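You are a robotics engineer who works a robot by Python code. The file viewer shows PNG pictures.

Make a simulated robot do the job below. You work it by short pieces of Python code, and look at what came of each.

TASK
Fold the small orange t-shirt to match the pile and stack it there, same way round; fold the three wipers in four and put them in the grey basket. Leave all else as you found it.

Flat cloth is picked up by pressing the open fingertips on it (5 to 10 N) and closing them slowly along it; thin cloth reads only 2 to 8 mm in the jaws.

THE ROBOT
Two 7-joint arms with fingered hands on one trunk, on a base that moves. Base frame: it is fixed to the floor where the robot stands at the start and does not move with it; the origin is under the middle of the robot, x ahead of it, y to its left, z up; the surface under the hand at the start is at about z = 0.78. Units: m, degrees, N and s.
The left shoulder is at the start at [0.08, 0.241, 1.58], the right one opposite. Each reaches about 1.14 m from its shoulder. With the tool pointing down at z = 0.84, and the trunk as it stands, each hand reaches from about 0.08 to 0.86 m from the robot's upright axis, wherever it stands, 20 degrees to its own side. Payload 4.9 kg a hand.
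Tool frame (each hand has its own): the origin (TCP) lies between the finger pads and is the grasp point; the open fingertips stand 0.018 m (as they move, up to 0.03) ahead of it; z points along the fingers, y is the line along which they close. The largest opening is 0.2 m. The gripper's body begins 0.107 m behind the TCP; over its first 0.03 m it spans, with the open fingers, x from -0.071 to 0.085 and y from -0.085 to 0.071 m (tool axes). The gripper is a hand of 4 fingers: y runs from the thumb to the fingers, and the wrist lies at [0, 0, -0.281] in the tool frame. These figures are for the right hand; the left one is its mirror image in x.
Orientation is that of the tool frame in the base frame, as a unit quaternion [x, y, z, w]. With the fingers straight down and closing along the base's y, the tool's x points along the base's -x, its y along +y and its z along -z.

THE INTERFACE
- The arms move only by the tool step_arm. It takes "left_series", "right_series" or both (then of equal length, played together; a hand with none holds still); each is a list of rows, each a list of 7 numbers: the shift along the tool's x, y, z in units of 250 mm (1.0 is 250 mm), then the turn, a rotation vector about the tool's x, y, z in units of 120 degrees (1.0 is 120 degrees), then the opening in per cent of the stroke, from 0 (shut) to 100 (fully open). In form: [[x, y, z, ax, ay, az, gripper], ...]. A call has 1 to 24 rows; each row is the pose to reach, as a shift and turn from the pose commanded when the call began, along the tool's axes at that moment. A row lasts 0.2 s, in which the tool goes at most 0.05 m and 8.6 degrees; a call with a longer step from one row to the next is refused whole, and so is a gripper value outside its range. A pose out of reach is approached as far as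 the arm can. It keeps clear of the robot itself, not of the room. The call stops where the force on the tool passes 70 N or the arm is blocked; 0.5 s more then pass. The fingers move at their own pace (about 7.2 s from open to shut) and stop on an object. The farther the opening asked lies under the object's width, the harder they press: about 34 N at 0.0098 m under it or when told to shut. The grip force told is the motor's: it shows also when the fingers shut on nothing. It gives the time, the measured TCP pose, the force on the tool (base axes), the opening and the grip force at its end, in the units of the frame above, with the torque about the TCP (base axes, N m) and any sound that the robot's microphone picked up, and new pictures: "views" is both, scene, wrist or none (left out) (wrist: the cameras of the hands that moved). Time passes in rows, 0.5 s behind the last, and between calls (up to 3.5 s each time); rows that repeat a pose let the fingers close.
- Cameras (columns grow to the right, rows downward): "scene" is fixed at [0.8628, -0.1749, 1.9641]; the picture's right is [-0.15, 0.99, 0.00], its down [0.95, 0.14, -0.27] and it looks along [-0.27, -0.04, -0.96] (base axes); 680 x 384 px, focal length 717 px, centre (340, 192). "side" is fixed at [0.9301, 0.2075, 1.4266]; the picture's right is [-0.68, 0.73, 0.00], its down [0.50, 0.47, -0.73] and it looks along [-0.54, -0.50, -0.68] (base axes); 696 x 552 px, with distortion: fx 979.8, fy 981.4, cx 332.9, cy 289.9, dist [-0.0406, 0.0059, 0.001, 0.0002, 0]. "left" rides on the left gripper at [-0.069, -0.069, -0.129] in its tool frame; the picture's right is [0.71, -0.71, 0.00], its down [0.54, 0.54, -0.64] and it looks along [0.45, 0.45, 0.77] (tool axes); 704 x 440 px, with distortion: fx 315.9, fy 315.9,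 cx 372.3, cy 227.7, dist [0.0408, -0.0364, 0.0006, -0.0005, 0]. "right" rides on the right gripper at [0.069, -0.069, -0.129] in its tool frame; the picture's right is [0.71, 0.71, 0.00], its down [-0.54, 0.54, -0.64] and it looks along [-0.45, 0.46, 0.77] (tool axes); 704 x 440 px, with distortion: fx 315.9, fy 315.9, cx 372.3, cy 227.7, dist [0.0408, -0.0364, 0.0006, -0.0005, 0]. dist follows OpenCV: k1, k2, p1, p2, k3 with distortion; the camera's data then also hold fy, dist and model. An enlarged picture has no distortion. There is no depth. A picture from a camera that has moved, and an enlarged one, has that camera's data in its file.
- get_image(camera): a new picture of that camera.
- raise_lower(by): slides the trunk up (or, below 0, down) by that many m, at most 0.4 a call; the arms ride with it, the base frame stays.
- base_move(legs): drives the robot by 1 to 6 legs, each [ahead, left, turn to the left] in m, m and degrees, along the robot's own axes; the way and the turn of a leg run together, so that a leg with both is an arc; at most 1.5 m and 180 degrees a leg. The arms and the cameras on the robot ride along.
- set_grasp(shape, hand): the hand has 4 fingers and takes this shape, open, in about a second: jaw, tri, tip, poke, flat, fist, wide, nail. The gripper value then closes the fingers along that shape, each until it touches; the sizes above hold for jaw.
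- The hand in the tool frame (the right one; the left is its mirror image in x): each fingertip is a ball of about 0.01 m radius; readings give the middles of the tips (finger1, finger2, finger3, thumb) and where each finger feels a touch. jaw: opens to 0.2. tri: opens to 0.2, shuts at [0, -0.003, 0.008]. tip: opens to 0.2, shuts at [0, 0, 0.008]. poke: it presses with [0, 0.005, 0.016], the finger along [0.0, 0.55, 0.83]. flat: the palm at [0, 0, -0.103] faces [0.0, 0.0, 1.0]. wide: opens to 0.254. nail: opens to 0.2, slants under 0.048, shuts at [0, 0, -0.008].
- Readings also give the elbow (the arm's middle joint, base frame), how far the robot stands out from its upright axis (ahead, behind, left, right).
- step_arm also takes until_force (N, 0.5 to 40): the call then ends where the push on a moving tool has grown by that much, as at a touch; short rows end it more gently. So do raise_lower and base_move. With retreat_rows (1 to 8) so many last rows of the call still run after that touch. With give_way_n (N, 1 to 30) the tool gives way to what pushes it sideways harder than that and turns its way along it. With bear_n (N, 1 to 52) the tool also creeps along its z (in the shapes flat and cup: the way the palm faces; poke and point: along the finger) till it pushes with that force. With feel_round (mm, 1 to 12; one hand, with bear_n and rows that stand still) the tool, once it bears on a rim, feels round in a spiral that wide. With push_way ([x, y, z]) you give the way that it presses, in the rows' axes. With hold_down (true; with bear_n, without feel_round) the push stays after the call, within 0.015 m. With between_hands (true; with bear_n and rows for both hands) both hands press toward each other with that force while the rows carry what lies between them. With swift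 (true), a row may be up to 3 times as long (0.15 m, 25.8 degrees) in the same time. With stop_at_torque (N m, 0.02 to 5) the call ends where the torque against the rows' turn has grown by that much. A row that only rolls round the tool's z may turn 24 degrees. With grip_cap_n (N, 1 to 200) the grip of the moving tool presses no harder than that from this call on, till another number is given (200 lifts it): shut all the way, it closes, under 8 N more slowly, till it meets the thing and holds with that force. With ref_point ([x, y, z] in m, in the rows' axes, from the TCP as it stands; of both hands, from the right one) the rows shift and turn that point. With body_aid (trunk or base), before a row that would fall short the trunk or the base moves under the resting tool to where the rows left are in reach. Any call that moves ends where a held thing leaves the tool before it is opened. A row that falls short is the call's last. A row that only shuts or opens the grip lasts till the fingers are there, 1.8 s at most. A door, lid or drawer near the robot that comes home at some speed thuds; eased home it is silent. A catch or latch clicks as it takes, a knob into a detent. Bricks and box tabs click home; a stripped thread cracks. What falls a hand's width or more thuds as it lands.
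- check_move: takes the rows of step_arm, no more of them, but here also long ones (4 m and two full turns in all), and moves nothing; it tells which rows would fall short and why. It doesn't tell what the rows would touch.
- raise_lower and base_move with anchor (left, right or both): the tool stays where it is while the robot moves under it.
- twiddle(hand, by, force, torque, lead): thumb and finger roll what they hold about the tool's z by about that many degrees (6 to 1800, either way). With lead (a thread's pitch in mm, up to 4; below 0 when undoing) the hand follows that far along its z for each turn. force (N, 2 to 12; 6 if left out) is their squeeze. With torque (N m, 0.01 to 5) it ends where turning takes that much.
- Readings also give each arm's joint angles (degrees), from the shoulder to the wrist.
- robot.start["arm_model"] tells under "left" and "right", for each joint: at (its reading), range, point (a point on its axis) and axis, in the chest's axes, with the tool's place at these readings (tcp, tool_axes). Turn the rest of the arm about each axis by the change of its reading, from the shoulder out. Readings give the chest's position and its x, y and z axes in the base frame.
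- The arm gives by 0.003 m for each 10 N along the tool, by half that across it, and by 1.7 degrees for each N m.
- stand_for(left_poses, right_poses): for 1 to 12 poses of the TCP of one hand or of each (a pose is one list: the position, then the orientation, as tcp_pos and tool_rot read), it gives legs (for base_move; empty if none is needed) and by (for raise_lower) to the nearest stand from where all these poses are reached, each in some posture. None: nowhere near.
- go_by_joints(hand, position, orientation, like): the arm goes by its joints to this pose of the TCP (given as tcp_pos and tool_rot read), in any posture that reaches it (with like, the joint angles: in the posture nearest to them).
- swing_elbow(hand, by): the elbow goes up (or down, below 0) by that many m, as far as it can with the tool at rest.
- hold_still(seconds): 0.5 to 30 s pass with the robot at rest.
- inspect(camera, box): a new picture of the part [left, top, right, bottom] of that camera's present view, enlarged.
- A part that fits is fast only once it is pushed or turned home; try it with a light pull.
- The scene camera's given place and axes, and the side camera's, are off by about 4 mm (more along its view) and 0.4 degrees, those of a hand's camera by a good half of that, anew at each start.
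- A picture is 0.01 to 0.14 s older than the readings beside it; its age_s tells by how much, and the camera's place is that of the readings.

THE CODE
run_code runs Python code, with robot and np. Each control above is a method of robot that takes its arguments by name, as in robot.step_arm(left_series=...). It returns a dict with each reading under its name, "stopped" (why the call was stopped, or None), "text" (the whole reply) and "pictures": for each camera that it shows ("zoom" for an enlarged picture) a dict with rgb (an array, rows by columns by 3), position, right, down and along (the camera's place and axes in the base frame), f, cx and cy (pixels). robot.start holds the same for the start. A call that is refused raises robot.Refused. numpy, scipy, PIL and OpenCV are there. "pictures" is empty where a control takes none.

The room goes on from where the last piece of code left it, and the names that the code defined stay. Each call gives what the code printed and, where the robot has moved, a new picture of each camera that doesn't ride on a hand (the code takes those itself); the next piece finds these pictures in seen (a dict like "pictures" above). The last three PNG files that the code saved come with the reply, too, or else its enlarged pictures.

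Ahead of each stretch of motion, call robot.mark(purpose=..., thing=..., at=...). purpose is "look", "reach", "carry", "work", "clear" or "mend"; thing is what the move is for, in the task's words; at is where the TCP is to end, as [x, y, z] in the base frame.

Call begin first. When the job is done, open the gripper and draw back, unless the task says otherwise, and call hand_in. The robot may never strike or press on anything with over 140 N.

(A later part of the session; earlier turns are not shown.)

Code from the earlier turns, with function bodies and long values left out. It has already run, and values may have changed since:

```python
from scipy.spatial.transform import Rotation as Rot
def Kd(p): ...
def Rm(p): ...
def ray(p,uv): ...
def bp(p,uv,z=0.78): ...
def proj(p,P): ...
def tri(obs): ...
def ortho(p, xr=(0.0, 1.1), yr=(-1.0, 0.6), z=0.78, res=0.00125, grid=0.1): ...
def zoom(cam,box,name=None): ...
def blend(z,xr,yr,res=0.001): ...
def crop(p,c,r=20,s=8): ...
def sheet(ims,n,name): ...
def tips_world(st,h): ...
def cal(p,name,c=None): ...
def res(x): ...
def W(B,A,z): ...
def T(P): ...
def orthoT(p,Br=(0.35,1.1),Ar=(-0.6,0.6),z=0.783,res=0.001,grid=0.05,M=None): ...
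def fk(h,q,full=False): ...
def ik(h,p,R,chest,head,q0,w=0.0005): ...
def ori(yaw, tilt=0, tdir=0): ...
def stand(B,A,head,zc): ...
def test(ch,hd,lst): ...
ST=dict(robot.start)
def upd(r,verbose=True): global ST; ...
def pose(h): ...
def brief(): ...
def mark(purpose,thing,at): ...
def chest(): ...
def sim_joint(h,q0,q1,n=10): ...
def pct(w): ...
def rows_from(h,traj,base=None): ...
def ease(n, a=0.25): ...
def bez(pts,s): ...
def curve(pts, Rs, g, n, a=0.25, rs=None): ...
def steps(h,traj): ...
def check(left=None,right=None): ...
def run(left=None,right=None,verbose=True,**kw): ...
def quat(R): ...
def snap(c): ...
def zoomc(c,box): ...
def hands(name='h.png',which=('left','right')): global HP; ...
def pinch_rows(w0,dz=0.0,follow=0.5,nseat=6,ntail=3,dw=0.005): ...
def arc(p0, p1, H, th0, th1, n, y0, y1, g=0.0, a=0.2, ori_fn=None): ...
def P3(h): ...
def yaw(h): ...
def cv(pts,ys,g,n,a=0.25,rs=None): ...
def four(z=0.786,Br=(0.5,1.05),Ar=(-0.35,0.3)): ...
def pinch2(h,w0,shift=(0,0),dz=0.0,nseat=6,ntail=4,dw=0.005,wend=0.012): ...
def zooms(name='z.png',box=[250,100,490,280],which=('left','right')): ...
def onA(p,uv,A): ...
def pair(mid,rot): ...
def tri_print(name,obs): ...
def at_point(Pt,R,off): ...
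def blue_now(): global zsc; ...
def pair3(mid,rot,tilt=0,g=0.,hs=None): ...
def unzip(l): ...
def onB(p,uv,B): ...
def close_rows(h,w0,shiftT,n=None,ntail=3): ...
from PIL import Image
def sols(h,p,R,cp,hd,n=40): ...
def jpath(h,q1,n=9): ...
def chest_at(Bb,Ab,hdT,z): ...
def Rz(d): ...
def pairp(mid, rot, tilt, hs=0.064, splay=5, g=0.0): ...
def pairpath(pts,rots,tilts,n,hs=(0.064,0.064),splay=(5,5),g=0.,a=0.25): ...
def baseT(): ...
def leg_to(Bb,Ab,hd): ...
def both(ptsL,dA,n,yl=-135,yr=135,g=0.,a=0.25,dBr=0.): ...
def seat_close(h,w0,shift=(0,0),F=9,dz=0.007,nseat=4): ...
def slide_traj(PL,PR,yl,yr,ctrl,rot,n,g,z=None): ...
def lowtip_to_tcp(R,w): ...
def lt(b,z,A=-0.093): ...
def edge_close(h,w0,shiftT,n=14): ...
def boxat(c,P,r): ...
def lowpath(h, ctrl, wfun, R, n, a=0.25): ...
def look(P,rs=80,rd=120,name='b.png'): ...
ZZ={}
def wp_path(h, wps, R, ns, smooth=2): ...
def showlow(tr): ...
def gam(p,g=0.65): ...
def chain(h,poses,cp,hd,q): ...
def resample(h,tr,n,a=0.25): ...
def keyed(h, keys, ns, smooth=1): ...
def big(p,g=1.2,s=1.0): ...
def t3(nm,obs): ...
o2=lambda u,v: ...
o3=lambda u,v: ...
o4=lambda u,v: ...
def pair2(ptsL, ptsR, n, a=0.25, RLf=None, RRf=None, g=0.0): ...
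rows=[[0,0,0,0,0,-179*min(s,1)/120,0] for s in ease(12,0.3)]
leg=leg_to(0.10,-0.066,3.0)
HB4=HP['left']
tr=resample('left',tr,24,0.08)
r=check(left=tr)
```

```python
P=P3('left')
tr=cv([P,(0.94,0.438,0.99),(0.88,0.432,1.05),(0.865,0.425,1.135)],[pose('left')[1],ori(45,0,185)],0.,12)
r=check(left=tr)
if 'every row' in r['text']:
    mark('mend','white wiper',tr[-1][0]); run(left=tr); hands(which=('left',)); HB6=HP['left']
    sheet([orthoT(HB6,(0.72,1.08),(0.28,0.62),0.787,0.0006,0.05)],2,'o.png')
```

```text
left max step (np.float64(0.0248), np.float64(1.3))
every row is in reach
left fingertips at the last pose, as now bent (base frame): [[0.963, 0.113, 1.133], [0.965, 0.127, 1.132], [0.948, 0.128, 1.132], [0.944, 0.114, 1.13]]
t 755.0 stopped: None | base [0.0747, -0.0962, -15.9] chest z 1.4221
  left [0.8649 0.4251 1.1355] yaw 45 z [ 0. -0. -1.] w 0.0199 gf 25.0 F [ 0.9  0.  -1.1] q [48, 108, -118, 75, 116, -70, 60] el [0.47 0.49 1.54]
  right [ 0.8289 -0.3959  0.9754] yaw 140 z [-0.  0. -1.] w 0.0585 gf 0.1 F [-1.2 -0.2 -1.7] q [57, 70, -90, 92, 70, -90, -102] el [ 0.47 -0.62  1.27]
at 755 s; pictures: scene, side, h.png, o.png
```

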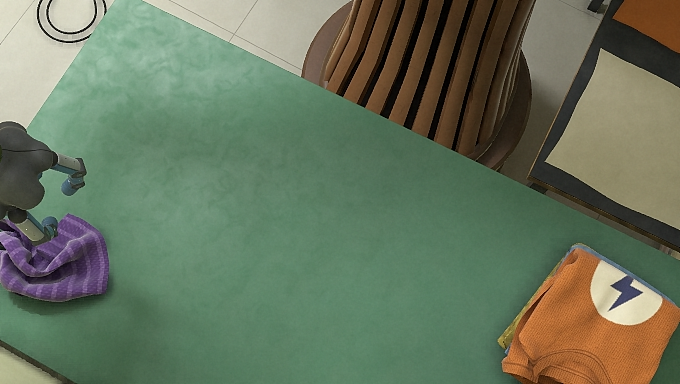

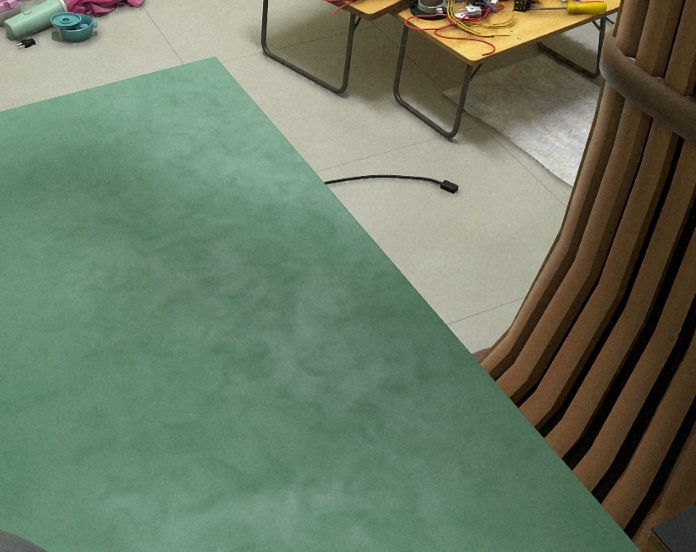

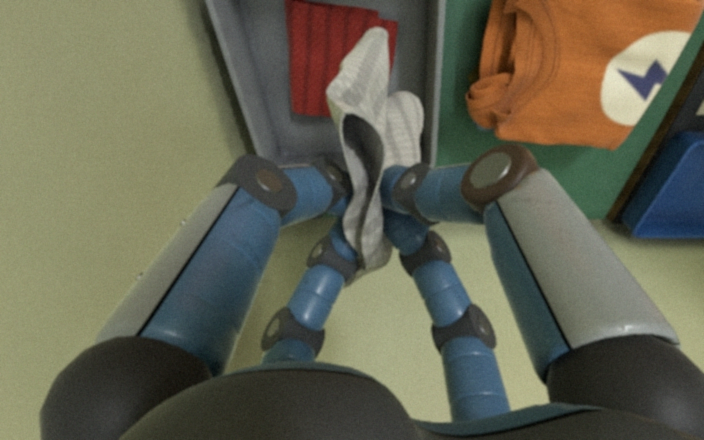

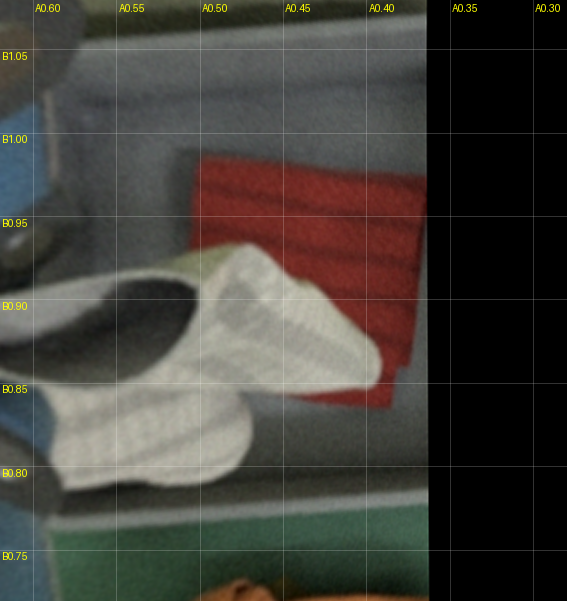

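```python
leg=leg_to(-0.22,-0.066,3.0)
mark('mend','white wiper',W(0.543,0.425,1.135))
upd(robot.base_move(legs=[leg])); print(baseT()); hands()
z1=zoomc('scene',[570,200,680,330]); z4=zoomc('left',[230,0,480,290])
sheet([big(z1,0.9),big(z4,0.8)],2,'a.png')
P=P3('left')
Rs=[pose('left')[1],ori(-20,0,183),ori(-90,5,183),ori(-133,22,181)]
tr=cv([P,(0.50,0.2,1.13),(0.42,-0.08,1.12),(0.37,-0.125,1.06)],Rs,0.,24,a=0.25)
r=check(left=tr)
```

```text
t 758.5 stopped: None | base [-0.2328, 0.0125, -15.9] chest z 1.4221
  left [0.5457 0.4242 1.1355] yaw 45 z [ 0. -0. -1.] w 0.0199 gf 25.6 F [-0.9  0.1 -1.1] q [48, 108, -118, 75, 116, -70, 60] el [0.15 0.49 1.54]
  right [ 0.508  -0.3968  0.9756] yaw 139 z [-0.01  0.   -1.  ] w 0.0585 gf 0.0 F [-0.  -0.5 -1.3] q [57, 70, -90, 92, 70, -90, -102] el [ 0.15 -0.62  1.27]
[-0.22418633 -0.06397328  3.1       ]
left max step (np.float64(0.03), np.float64(10.7))
every row is in reach
left fingertips at the last pose, as now bent (base frame): [[0.303, -0.232, 1.055], [0.301, -0.246, 1.055], [0.317, -0.245, 1.061], [0.321, -0.232, 1.059]]
at 761 s; pictures: scene, side, h.png, a.png
```

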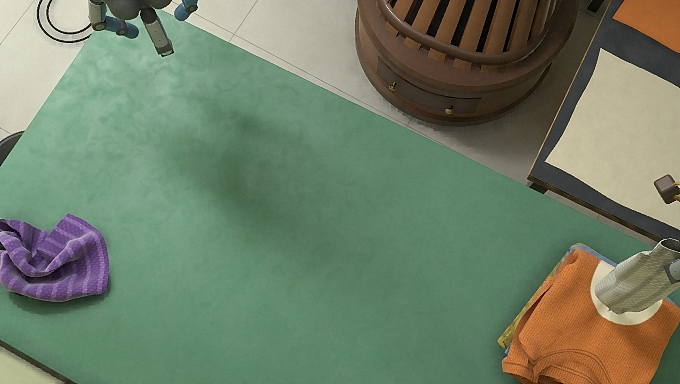

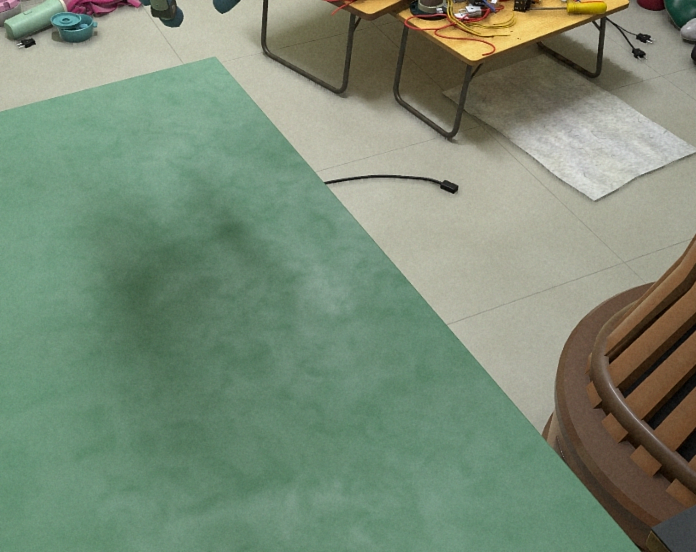

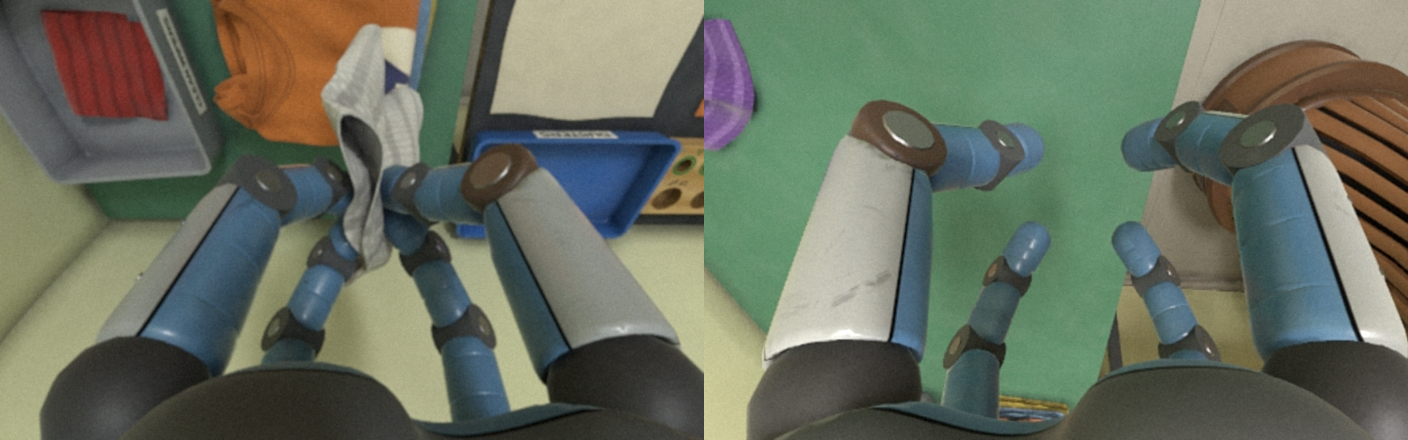

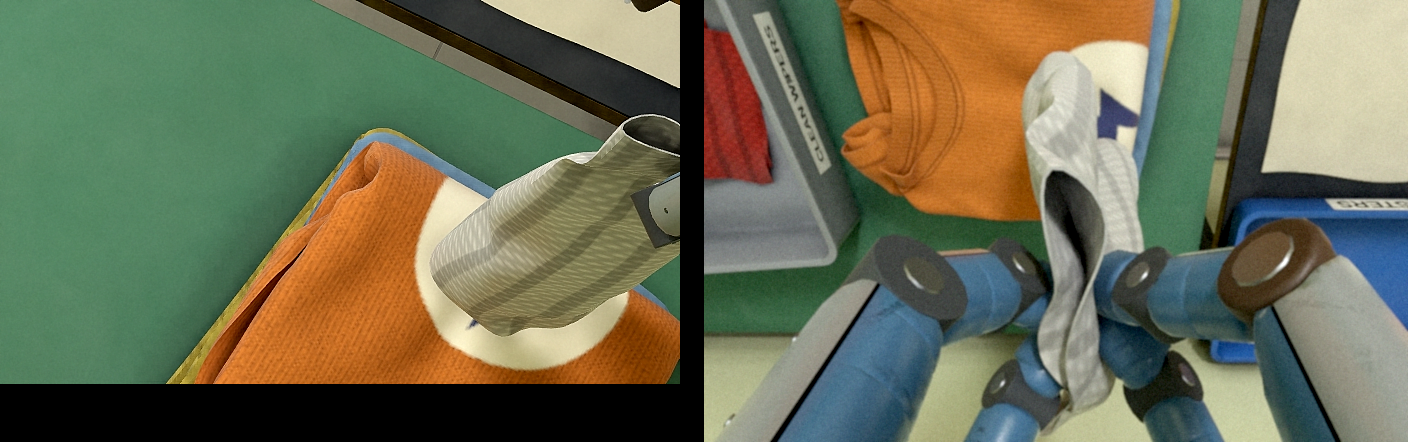

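```python
Rs=[pose('left')[1],ori(-14,2,183),ori(-73,6,183),ori(-132,12,181)]
tr=cv([P,(0.50,0.2,1.135),(0.42,-0.06,1.12),(0.365,-0.125,1.06)],Rs,0.,24,a=0.1)
r=check(left=tr)
if 'every row' in r['text'] and steps('left',tr)[1]<8.6:
    mark('mend','white wiper',tr[-1][0]); run(left=tr); hands(); look((0.37,-0.125,0.92),100,190,'b.png')
```

```text
left max step (np.float64(0.0265), np.float64(8.0))
every row is in reach
left fingertips at the last pose, as now bent (base frame): [[0.297, -0.23, 1.056], [0.296, -0.244, 1.056], [0.312, -0.244, 1.059], [0.316, -0.231, 1.057]]
t 767.4 stopped: None | base [-0.2326, 0.0125, -15.9] chest z 1.4223
  left [ 0.3644 -0.1242  1.06  ] yaw -132 z [ 0.2   0.   -0.98] w 0.0199 gf 24.9 F [-0.3  1.2 -0.4] q [11, 104, -113, 112, 82, -65, -33] el [0.28 0.25 1.52]
  right [ 0.5086 -0.3977  0.975 ] yaw 139 z [-0.01  0.   -1.  ] w 0.0585 gf 0.0 F [-1.2  0.3 -1.2] q [57, 70, -90, 92, 70, -90, -102] el [ 0.15 -0.62  1.27]
at 769 s; pictures: scene, side, h.png, b.png
```

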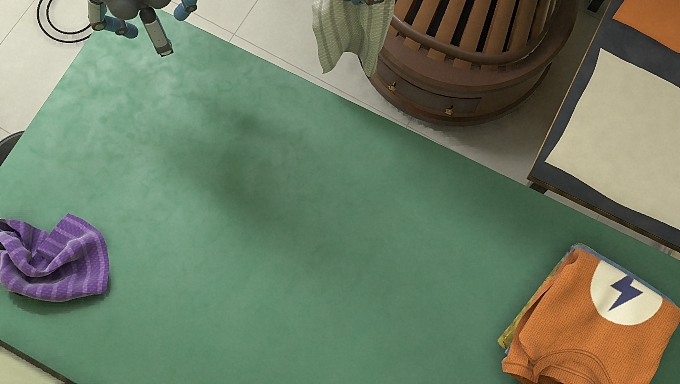

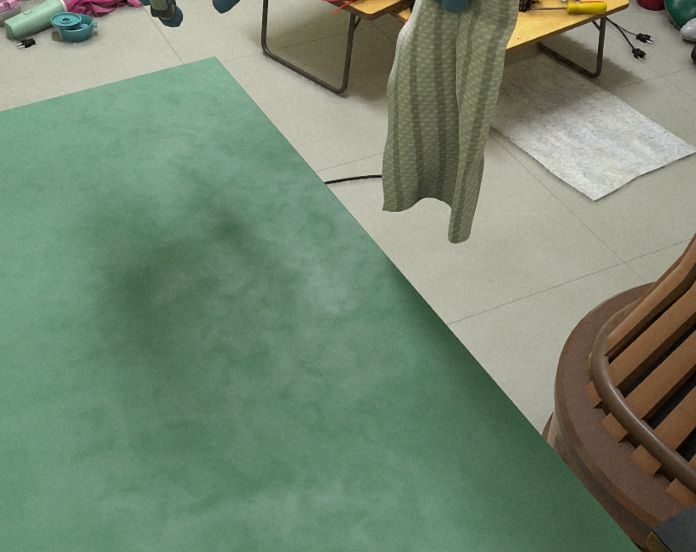

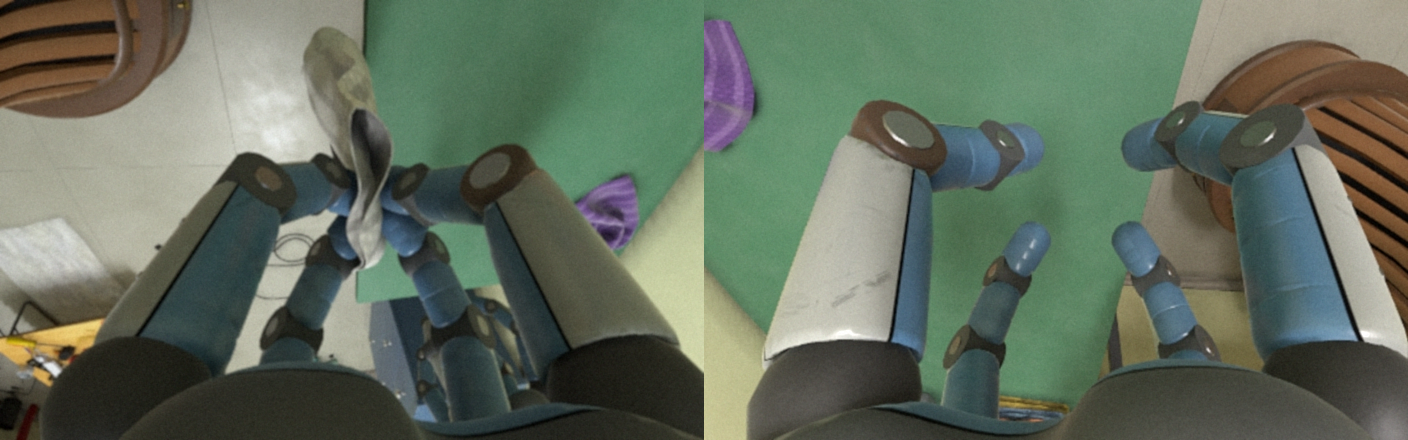

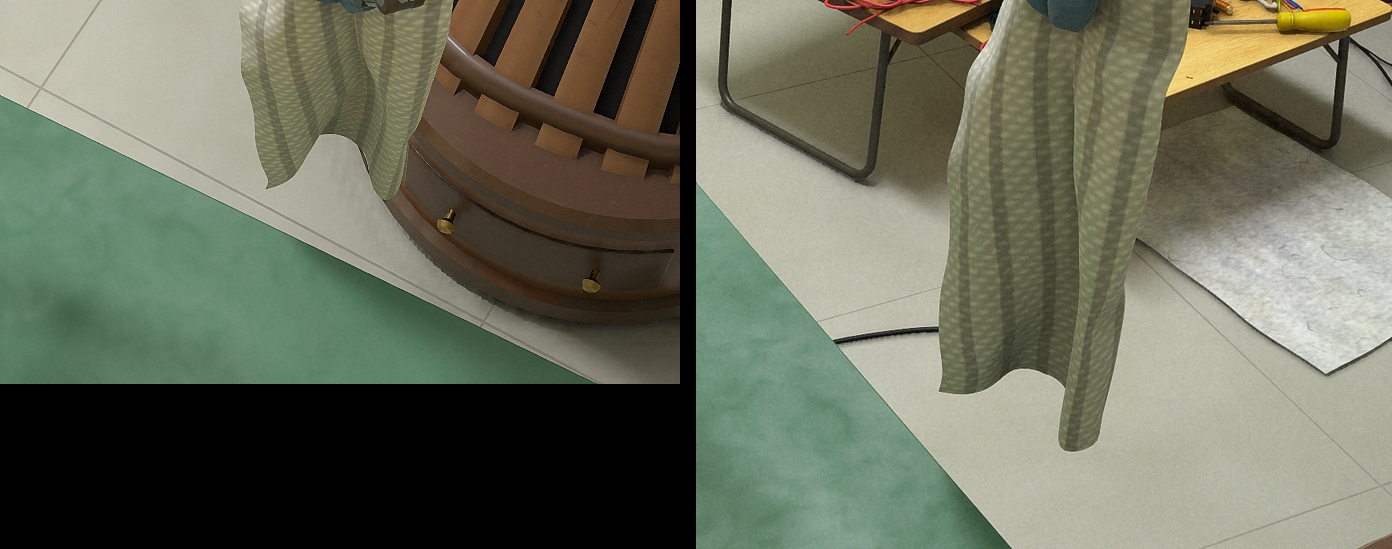

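```python
P=P3('left'); RD=ori(-135,15,180)
tr=keyed('left',[(0.345,-0.125,0.98,ori(-134,15,180),0),(0.345,-0.125,0.87,RD,0),(0.39,-0.125,0.833,RD,0),(0.47,-0.125,0.83,RD,0),(0.578,-0.125,0.832,RD,0)],[3,4,3,6,8],smooth=2)
tr=[(p,Q,0.) for p,Q,g in tr]; tr=resample('left',tr,24,0.1)
r=check(left=tr)
if 'every row' in r['text']:
    mark('work','white wiper',tr[-1][0]); run(left=tr); hands(); look((0.48,-0.125,0.79),90,130,'b.png')
```

```text
left max step (np.float64(0.0295), np.float64(1.3))
every row is in reach
left fingertips at the last pose, as now bent (base frame): [[0.501, -0.299, 0.828], [0.498, -0.311, 0.829], [0.514, -0.315, 0.833], [0.519, -0.301, 0.831]]
t 774.1 stopped: None | base [-0.2326, 0.0125, -15.9] chest z 1.4229
  left [ 0.5783 -0.1253  0.8334] yaw -134 z [ 0.26 -0.   -0.96] w 0.0199 gf 25.3 F [-2.5  1.8 -1.5] q [-1, 79, -120, 61, 78, -52, -66] el [0.28 0.16 1.32]
  right [ 0.5086 -0.3978  0.975 ] yaw 139 z [-0.01  0.   -1.  ] w 0.0585 gf 0.1 F [-0.8  0.2 -0.9] q [57, 70, -90, 92, 70, -90, -102] el [ 0.15 -0.62  1.27]
at 775 s; pictures: scene, side, h.png, b.png
```

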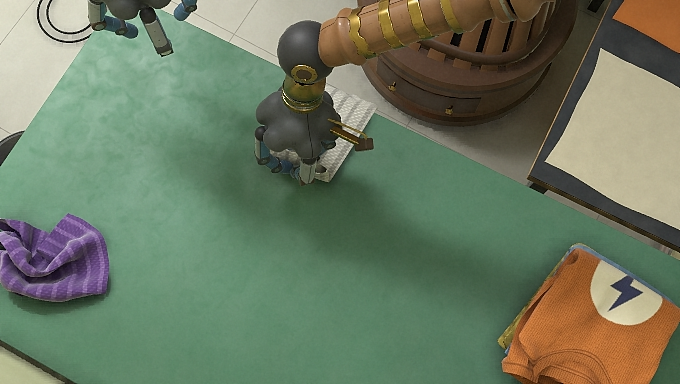

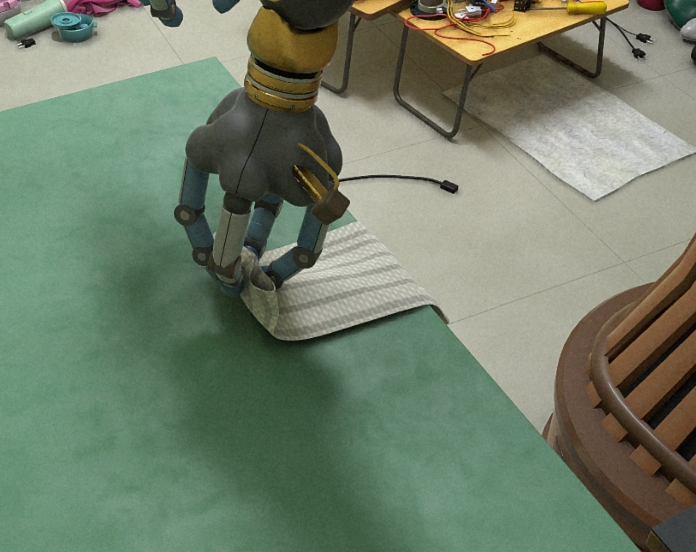

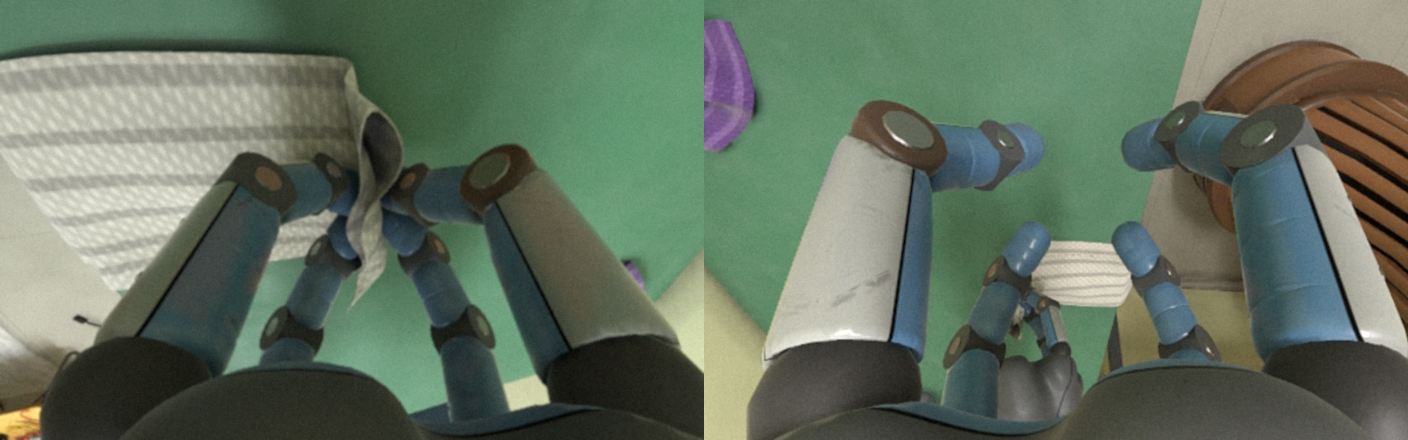

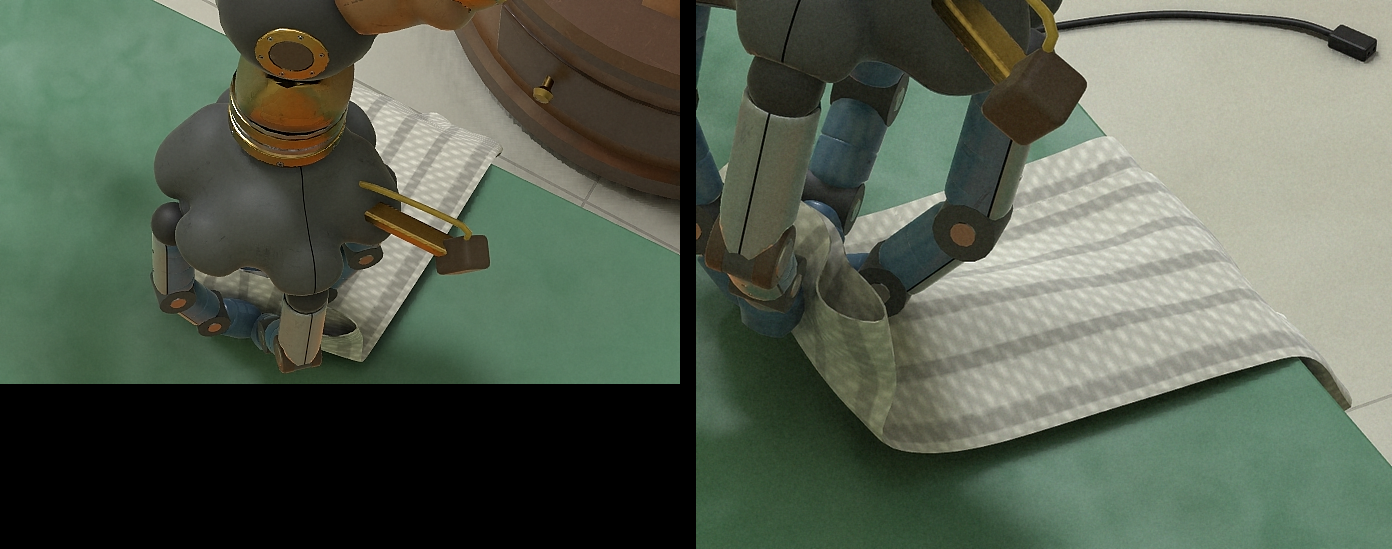

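```python
zs=ZZ['side']; zc=ZZ['scene']
z1=zoomc('scene',[335,85,395,135]); z2=zoomc('side',[390,270,470,335])
sheet([big(z1,1),big(z2,1)],2,'a.png')
t3('end',[(zs,(1351-696,403)),(zc,(501,150))])
t3('bend',[(zs,(895-696,450)),(zc,(363,361)),(HP['left'],(347,60))])
t3('top',[(zs,(886-696,318)),(HP['left'],(375,112))])
for uv in [(1297,358),(1105,137),(1020,165),(900,205),(1100,410)]: print(uv,T(bp(zs,(uv[0]-696,uv[1]),0.784)).round(3))
print(onA(zs,(1351-696,403),-0.05))
```

```text
end [ 0.389 -0.057  0.742] [[-3.0, 1.0], [1.2, -1.3]]
bend [ 0.573 -0.062  0.803] [[-7.5, -2.3], [-0.5, -0.9], [-4.4, -5.5]]
top [ 0.571 -0.065  0.859] [[-4.4, -2.8], [-3.6, -4.1]]
(1297, 358) [ 0.418 -0.051  0.784]
(1105, 137) [ 0.418 -0.192  0.784]
(1020, 165) [ 0.455 -0.192  0.784]
(900, 205) [ 0.506 -0.192  0.784]
(1100, 410) [ 0.492 -0.061  0.784]
[ 0.39286356 -0.05        0.75059839]
at 775 s; pictures: a.png
```

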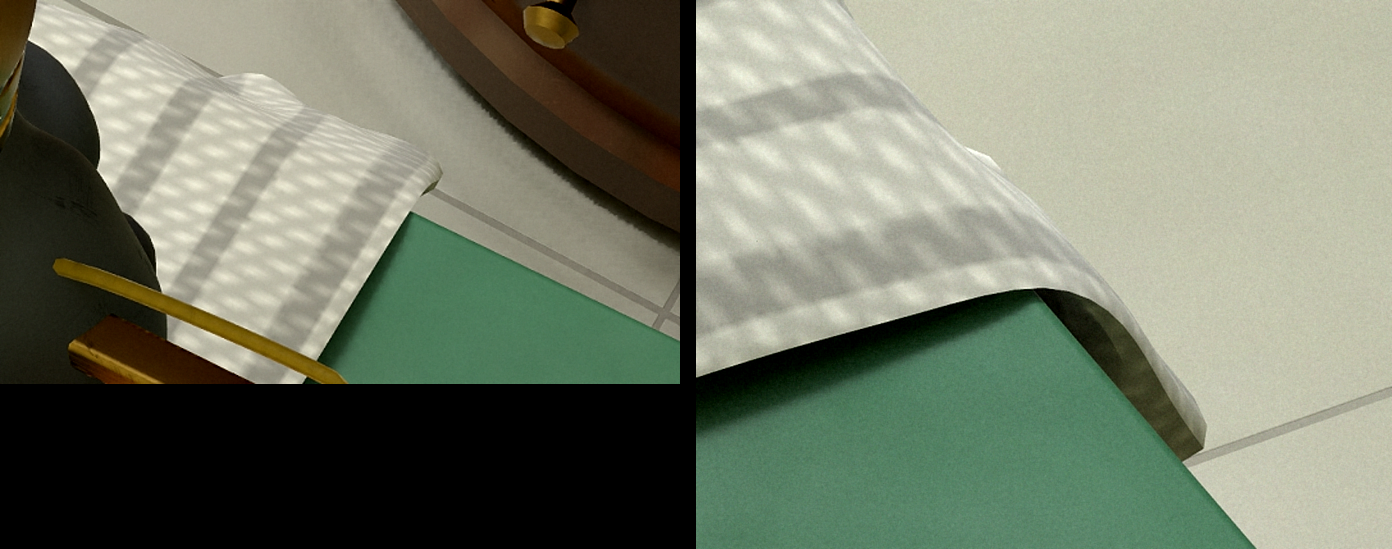

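```python
RF=ori(-135,72,180)
tr=keyed('left',[(0.553,-0.125,0.863,ori(-135,24,180),0),(0.497,-0.124,0.876,ori(-135,44,180),0),(0.44,-0.124,0.852,ori(-135,62,180),0),(0.404,-0.123,0.808,RF,0)],[3,4,4,4],smooth=2)
tr=[(p,Q,0.) for p,Q,g in tr]; tr=resample('left',tr,16,0.2)
r=check(left=tr)
if 'every row' in r['text']:
    mark('work','white wiper',tr[-1][0]); run(left=tr); hands(); look((0.45,-0.125,0.79),80,115,'b.png')
    sheet([orthoT(ZZ['scene'],(0.34,0.54),(-0.23,-0.01),0.795,0.0004,0.02)],1,'o.png')
```

```text
left max step (np.float64(0.0167), np.float64(5.6))
every row is in reach
left fingertips at the last pose, as now bent (base frame): [[0.344, -0.243, 0.799], [0.341, -0.255, 0.8], [0.346, -0.255, 0.816], [0.352, -0.243, 0.815]]
t 778.3 stopped: None | base [-0.2326, 0.0125, -15.9] chest z 1.4221
  left [ 0.4042 -0.123   0.8078] yaw -107 z [ 0.95  0.   -0.31] w 0.0196 gf 24.7 F [0.4 2.2 2.1] q [2, 58, -134, 89, -13, -95, -4] el [0.21 0.18 1.16]
  right [ 0.5086 -0.3978  0.9752] yaw 139 z [-0.01  0.   -1.  ] w 0.0585 gf 0.1 F [-0.9 -0.3 -1.4] q [57, 70, -90, 92, 70, -90, -102] el [ 0.15 -0.62  1.27]
at 778 s; pictures: scene, side, h.png, b.png, o.png
```

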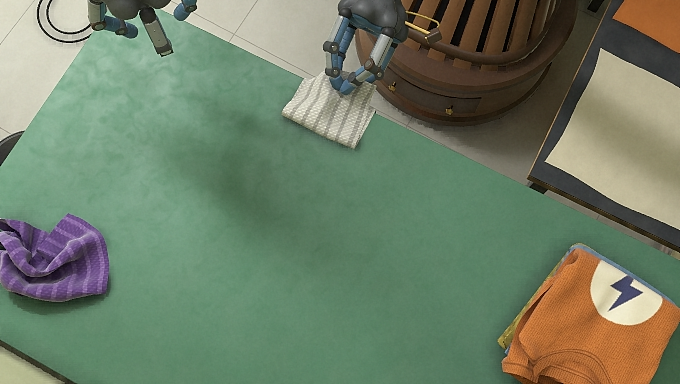

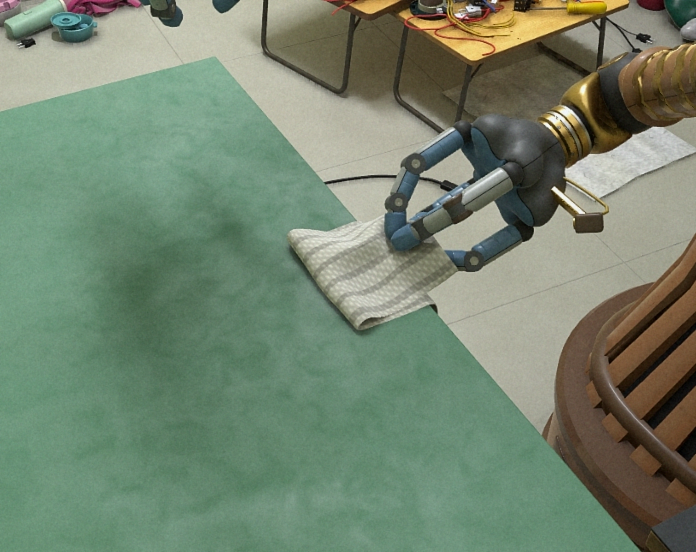

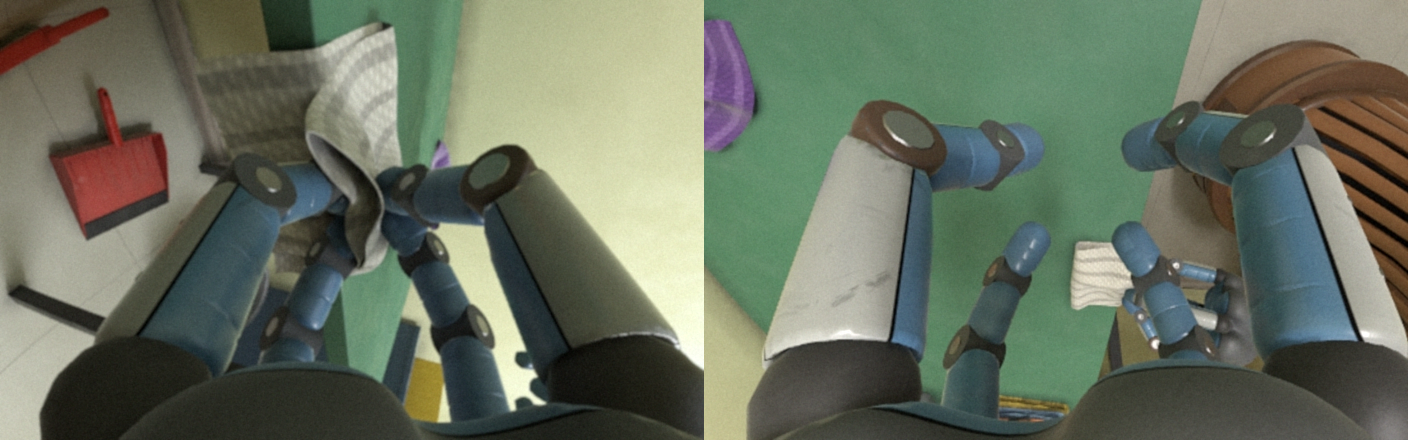

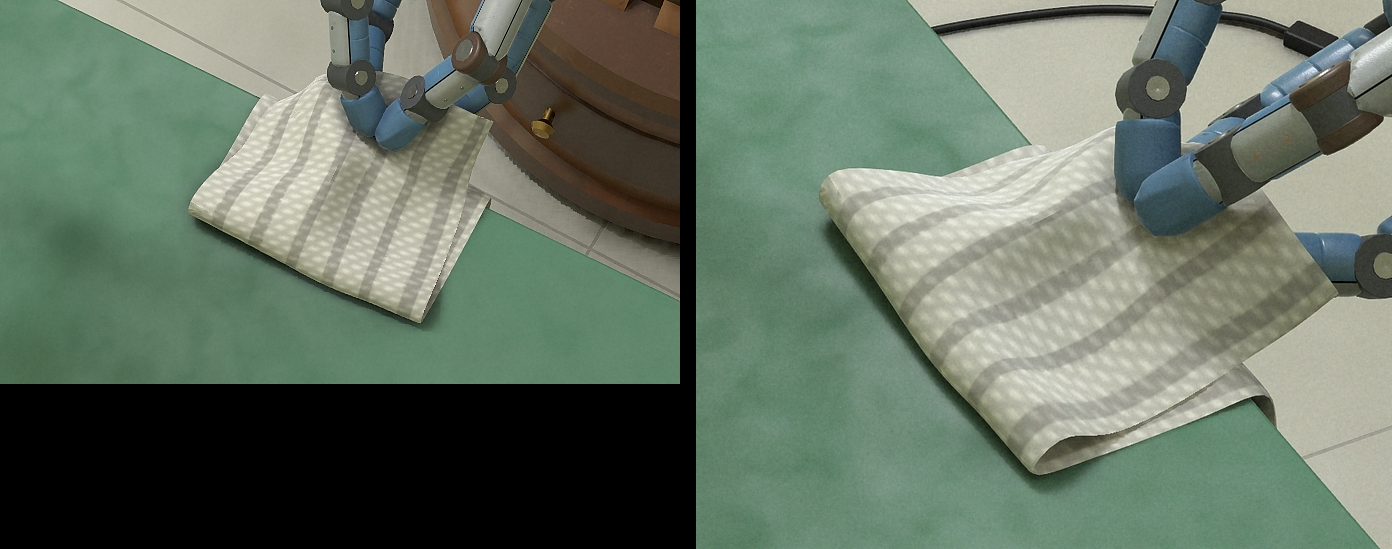

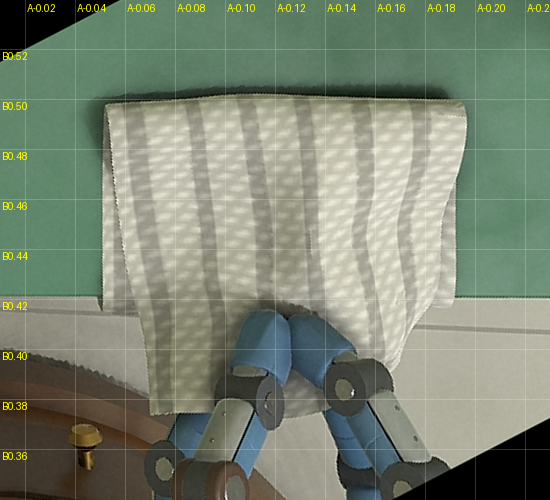

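```python
hl=HP['left']
for uv in [(198,60),(205,150),(270,272)]: print(uv,onB(hl,uv,0.405).round(3),onB(hl,uv,0.395).round(3))
l0=P3('left')+lowtip_to_tcp(RF,0.02); print(l0)
tr=wp_path('left',[(l0[0],-0.123,l0[2],0.02),(0.403,-0.123,0.792,0.04),(0.384,-0.123,0.778,0.066),(0.370,-0.122,0.748,0.092),(0.368,-0.122,0.712,0.124)],RF,[4,5,5,6],smooth=2)
showlow(tr); r=check(left=tr)
if 'every row' in r['text']:
    mark('clear','white wiper',tr[-1][0]); run(left=tr); hands(); look((0.45,-0.125,0.79),80,115,'b.png')
    sheet([orthoT(ZZ['scene'],(0.34,0.54),(-0.23,-0.01),0.79,0.0004,0.02)],1,'o.png')
```

```text
(198, 60) [ 0.405 -0.061  0.727] [ 0.395 -0.058  0.737]
(205, 150) [ 0.405 -0.106  0.712] [ 0.395 -0.099  0.723]
(270, 272) [ 0.405 -0.197  0.73 ] [ 0.395 -0.183  0.74 ]
[ 0.40740854 -0.12301719  0.79187789]
[ 0.404 -0.123  0.81 ] low [ 0.406 -0.123  0.792] up [ 0.416 -0.123  0.822] 0.025
[ 0.403 -0.123  0.811] low [ 0.405 -0.123  0.792] up [ 0.416 -0.123  0.826] 0.03
[ 0.402 -0.123  0.813] low [ 0.404 -0.123  0.792] up [ 0.416 -0.123  0.829] 0.035
[ 0.401 -0.123  0.814] low [ 0.402 -0.123  0.791] up [ 0.415 -0.123  0.831] 0.04
[ 0.399 -0.123  0.813] low [ 0.399 -0.123  0.789] up [ 0.413 -0.123  0.833] 0.045
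[ 0.395 -0.123  0.813] low [ 0.395 -0.123  0.786] up [ 0.411 -0.123  0.834] 0.05
[ 0.392 -0.123  0.811] low [ 0.392 -0.123  0.784] up [ 0.408 -0.123  0.834] 0.056
[ 0.389 -0.123  0.81 ] low [ 0.388 -0.123  0.781] up [ 0.406 -0.123  0.835] 0.061
[ 0.386 -0.123  0.808] low [ 0.384 -0.123  0.777] up [ 0.403 -0.123  0.835] 0.066
[ 0.384 -0.123  0.805] low [ 0.381 -0.123  0.772] up [ 0.401 -0.123  0.833] 0.071
[ 0.381 -0.123  0.801] low [ 0.378 -0.123  0.766] up [ 0.399 -0.123  0.831] 0.076
[ 0.379 -0.122  0.797] low [ 0.376 -0.122  0.76 ] up [ 0.398 -0.122  0.828] 0.082
[ 0.377 -0.122  0.792] low [ 0.373 -0.122  0.754] up [ 0.396 -0.122  0.826] 0.087
[ 0.376 -0.122  0.788] low [ 0.371 -0.122  0.748] up [ 0.395 -0.122  0.823] 0.092
[ 0.375 -0.122  0.784] low [ 0.37  -0.122  0.742] up [ 0.395 -0.122  0.821] 0.097
[ 0.375 -0.122  0.78 ] low [ 0.369 -0.122  0.736] up [ 0.396 -0.122  0.818] 0.103
[ 0.375 -0.122  0.776] low [ 0.369 -0.122  0.73 ] up [ 0.397 -0.122  0.816] 0.108
[ 0.376 -0.122  0.771] low [ 0.369 -0.122  0.724] up [ 0.398 -0.122  0.814] 0.113
[ 0.376 -0.122  0.767] low [ 0.368 -0.122  0.718] up [ 0.399 -0.122  0.811] 0.119
[ 0.376 -0.122  0.763] low [ 0.368 -0.122  0.712] up [ 0.399 -0.122  0.809] 0.124
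left max step (np.float64(0.0048), np.float64(0.5))
every row is in reach
left fingertips at the last pose, as now bent (base frame): [[0.318, -0.232, 0.753], [0.314, -0.246, 0.755], [0.32, -0.245, 0.771], [0.325, -0.232, 0.77]]
t 782.7 stopped: None | base [-0.2326, 0.0125, -15.9] chest z 1.4223
  left [ 0.376  -0.1219  0.7627] yaw -107 z [ 0.95  0.   -0.31] w 0.1231 gf 0.0 F [-2.   1.9  2.5] q [2, 52, -134, 84, -18, -94, -3] el [0.18 0.18 1.13]
  right [ 0.5086 -0.3978  0.975 ] yaw 139 z [-0.01  0.   -1.  ] w 0.0585 gf 0.0 F [-1.  -0.8 -0.9] q [57, 70, -90, 92, 70, -90, -102] el [ 0.15 -0.62  1.27]
at 783 s; pictures: scene, side, h.png, b.png, o.png
```

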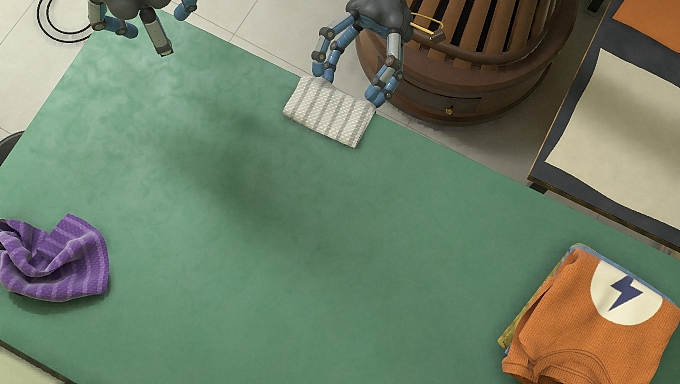

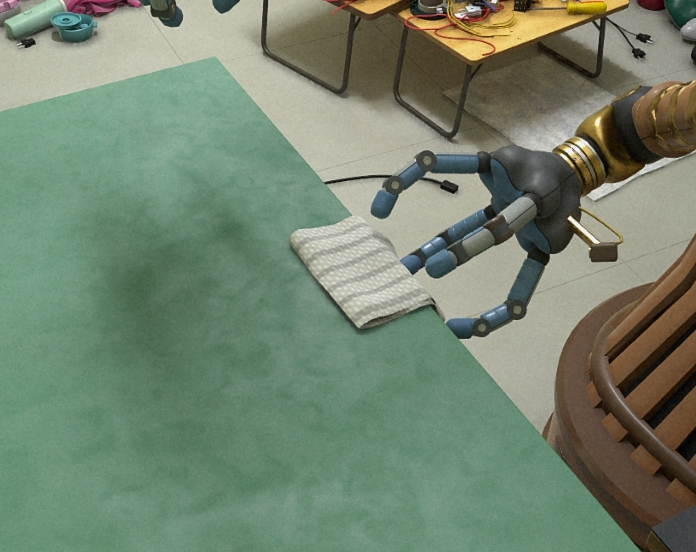

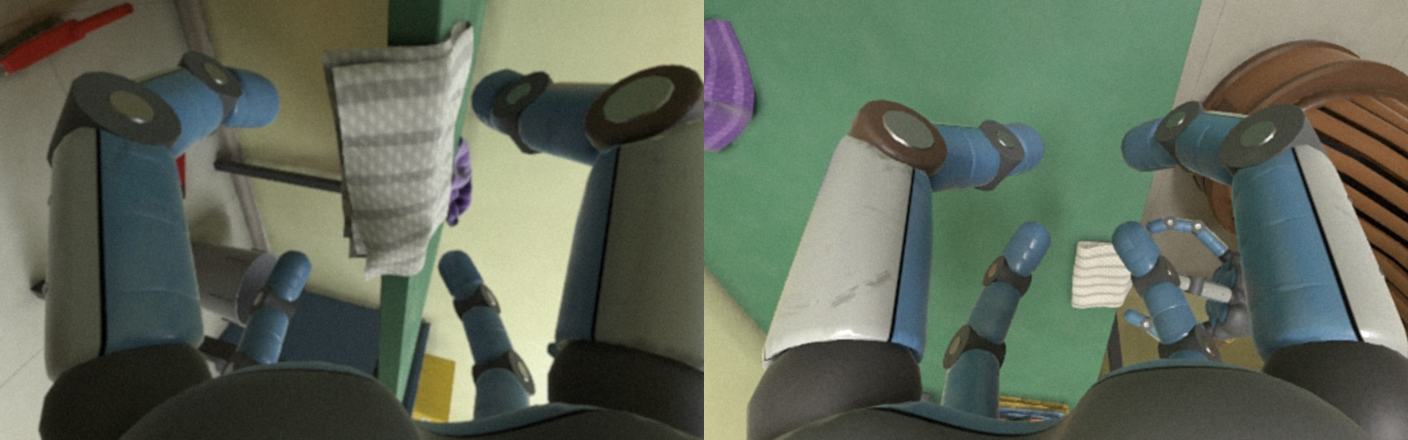

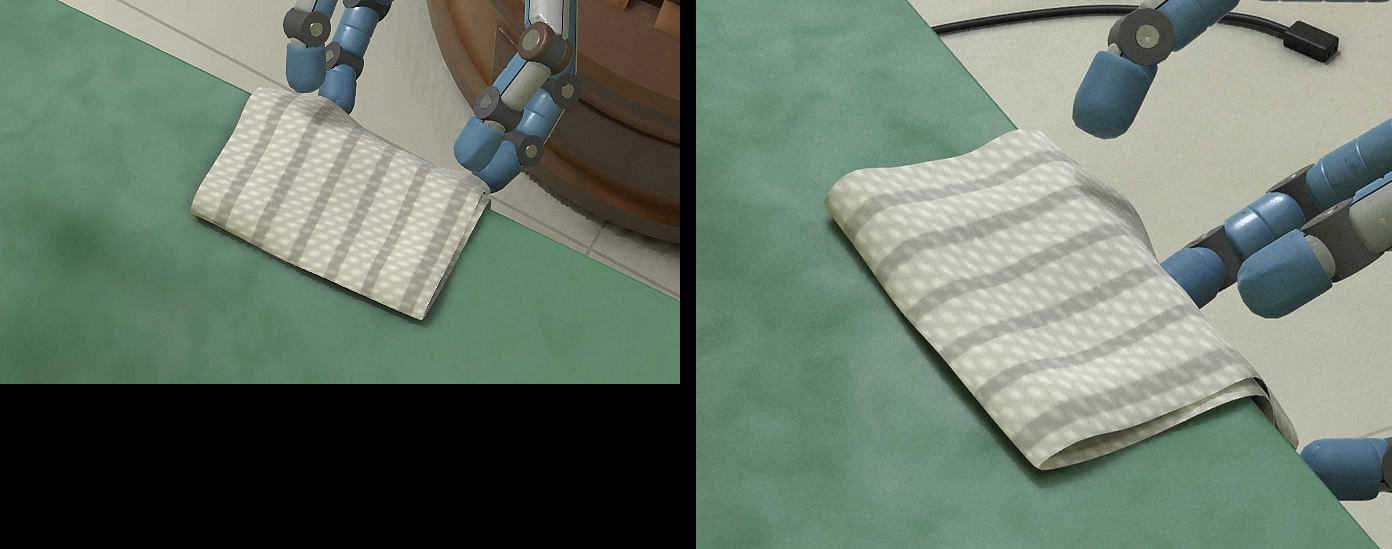

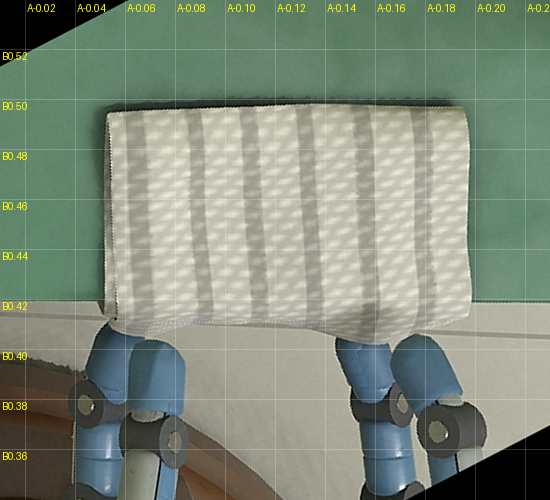

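```python
hl=HP['left']
for uv in [(325,53),(338,180),(346,236),(365,277)]: print(uv,onB(hl,uv,0.405).round(3))
Ac=-0.124
tr=wp_path('left',[(0.368,-0.122,0.712,0.1231),(0.405,Ac,0.712,0.123),(0.431,Ac,0.718,0.112),(0.428,Ac,0.739,0.088),(0.402,Ac,0.744,0.078),(0.397,Ac,0.767,0.057),(0.402,Ac,0.776,0.016)],RF,[3,3,5,3,4,9],smooth=1)
tr+= [(tr[-1][0],RF,0.)]*3
r=check(left=tr)
if 'every row' in r['text']:
    mark('reach','white wiper',tr[-1][0]); run(left=tr[:16],verbose=True); hands(); look((0.44,-0.125,0.79),80,115,'b.png')
    print(np.array([T(v) for v in tips_world(ST,'left')]).round(4)); TRrest=tr[16:]
```

```text
(325, 53) [ 0.405 -0.06   0.73 ]
(338, 180) [ 0.405 -0.128  0.731]
(346, 236) [ 0.405 -0.172  0.734]
(365, 277) [ 0.405 -0.21   0.748]
left max step (np.float64(0.0124), np.float64(0.2))
every row is in reach
left fingertips at the last pose, as now bent (base frame): [[0.347, -0.198, 0.74], [0.314, -0.293, 0.74], [0.343, -0.303, 0.836], [0.375, -0.207, 0.837]]
t 786.6 stopped: None | base [-0.2326, 0.0125, -15.9] chest z 1.4227
  left [ 0.4024 -0.1241  0.7877] yaw -107 z [ 0.95 -0.01 -0.3 ] w 0.0658 gf 0.1 F [-1.1  3.6 -1.3] q [3, 55, -133, 86, -16, -93, -4] el [0.2  0.19 1.15]
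  right [ 0.5087 -0.3978  0.9749] yaw 139 z [-0.01  0.   -1.  ] w 0.0585 gf 0.1 F [-0.2 -0.2 -1.7] q [57, 70, -90, 92, 70, -90, -102] el [ 0.15 -0.62  1.27]
[[ 0.4006 -0.0984  0.7619]
 [ 0.4008 -0.1491  0.7614]
 [ 0.4161 -0.1498  0.8104]
 [ 0.418  -0.0955  0.8137]]
at 787 s; pictures: scene, side, h.png, b.png
```

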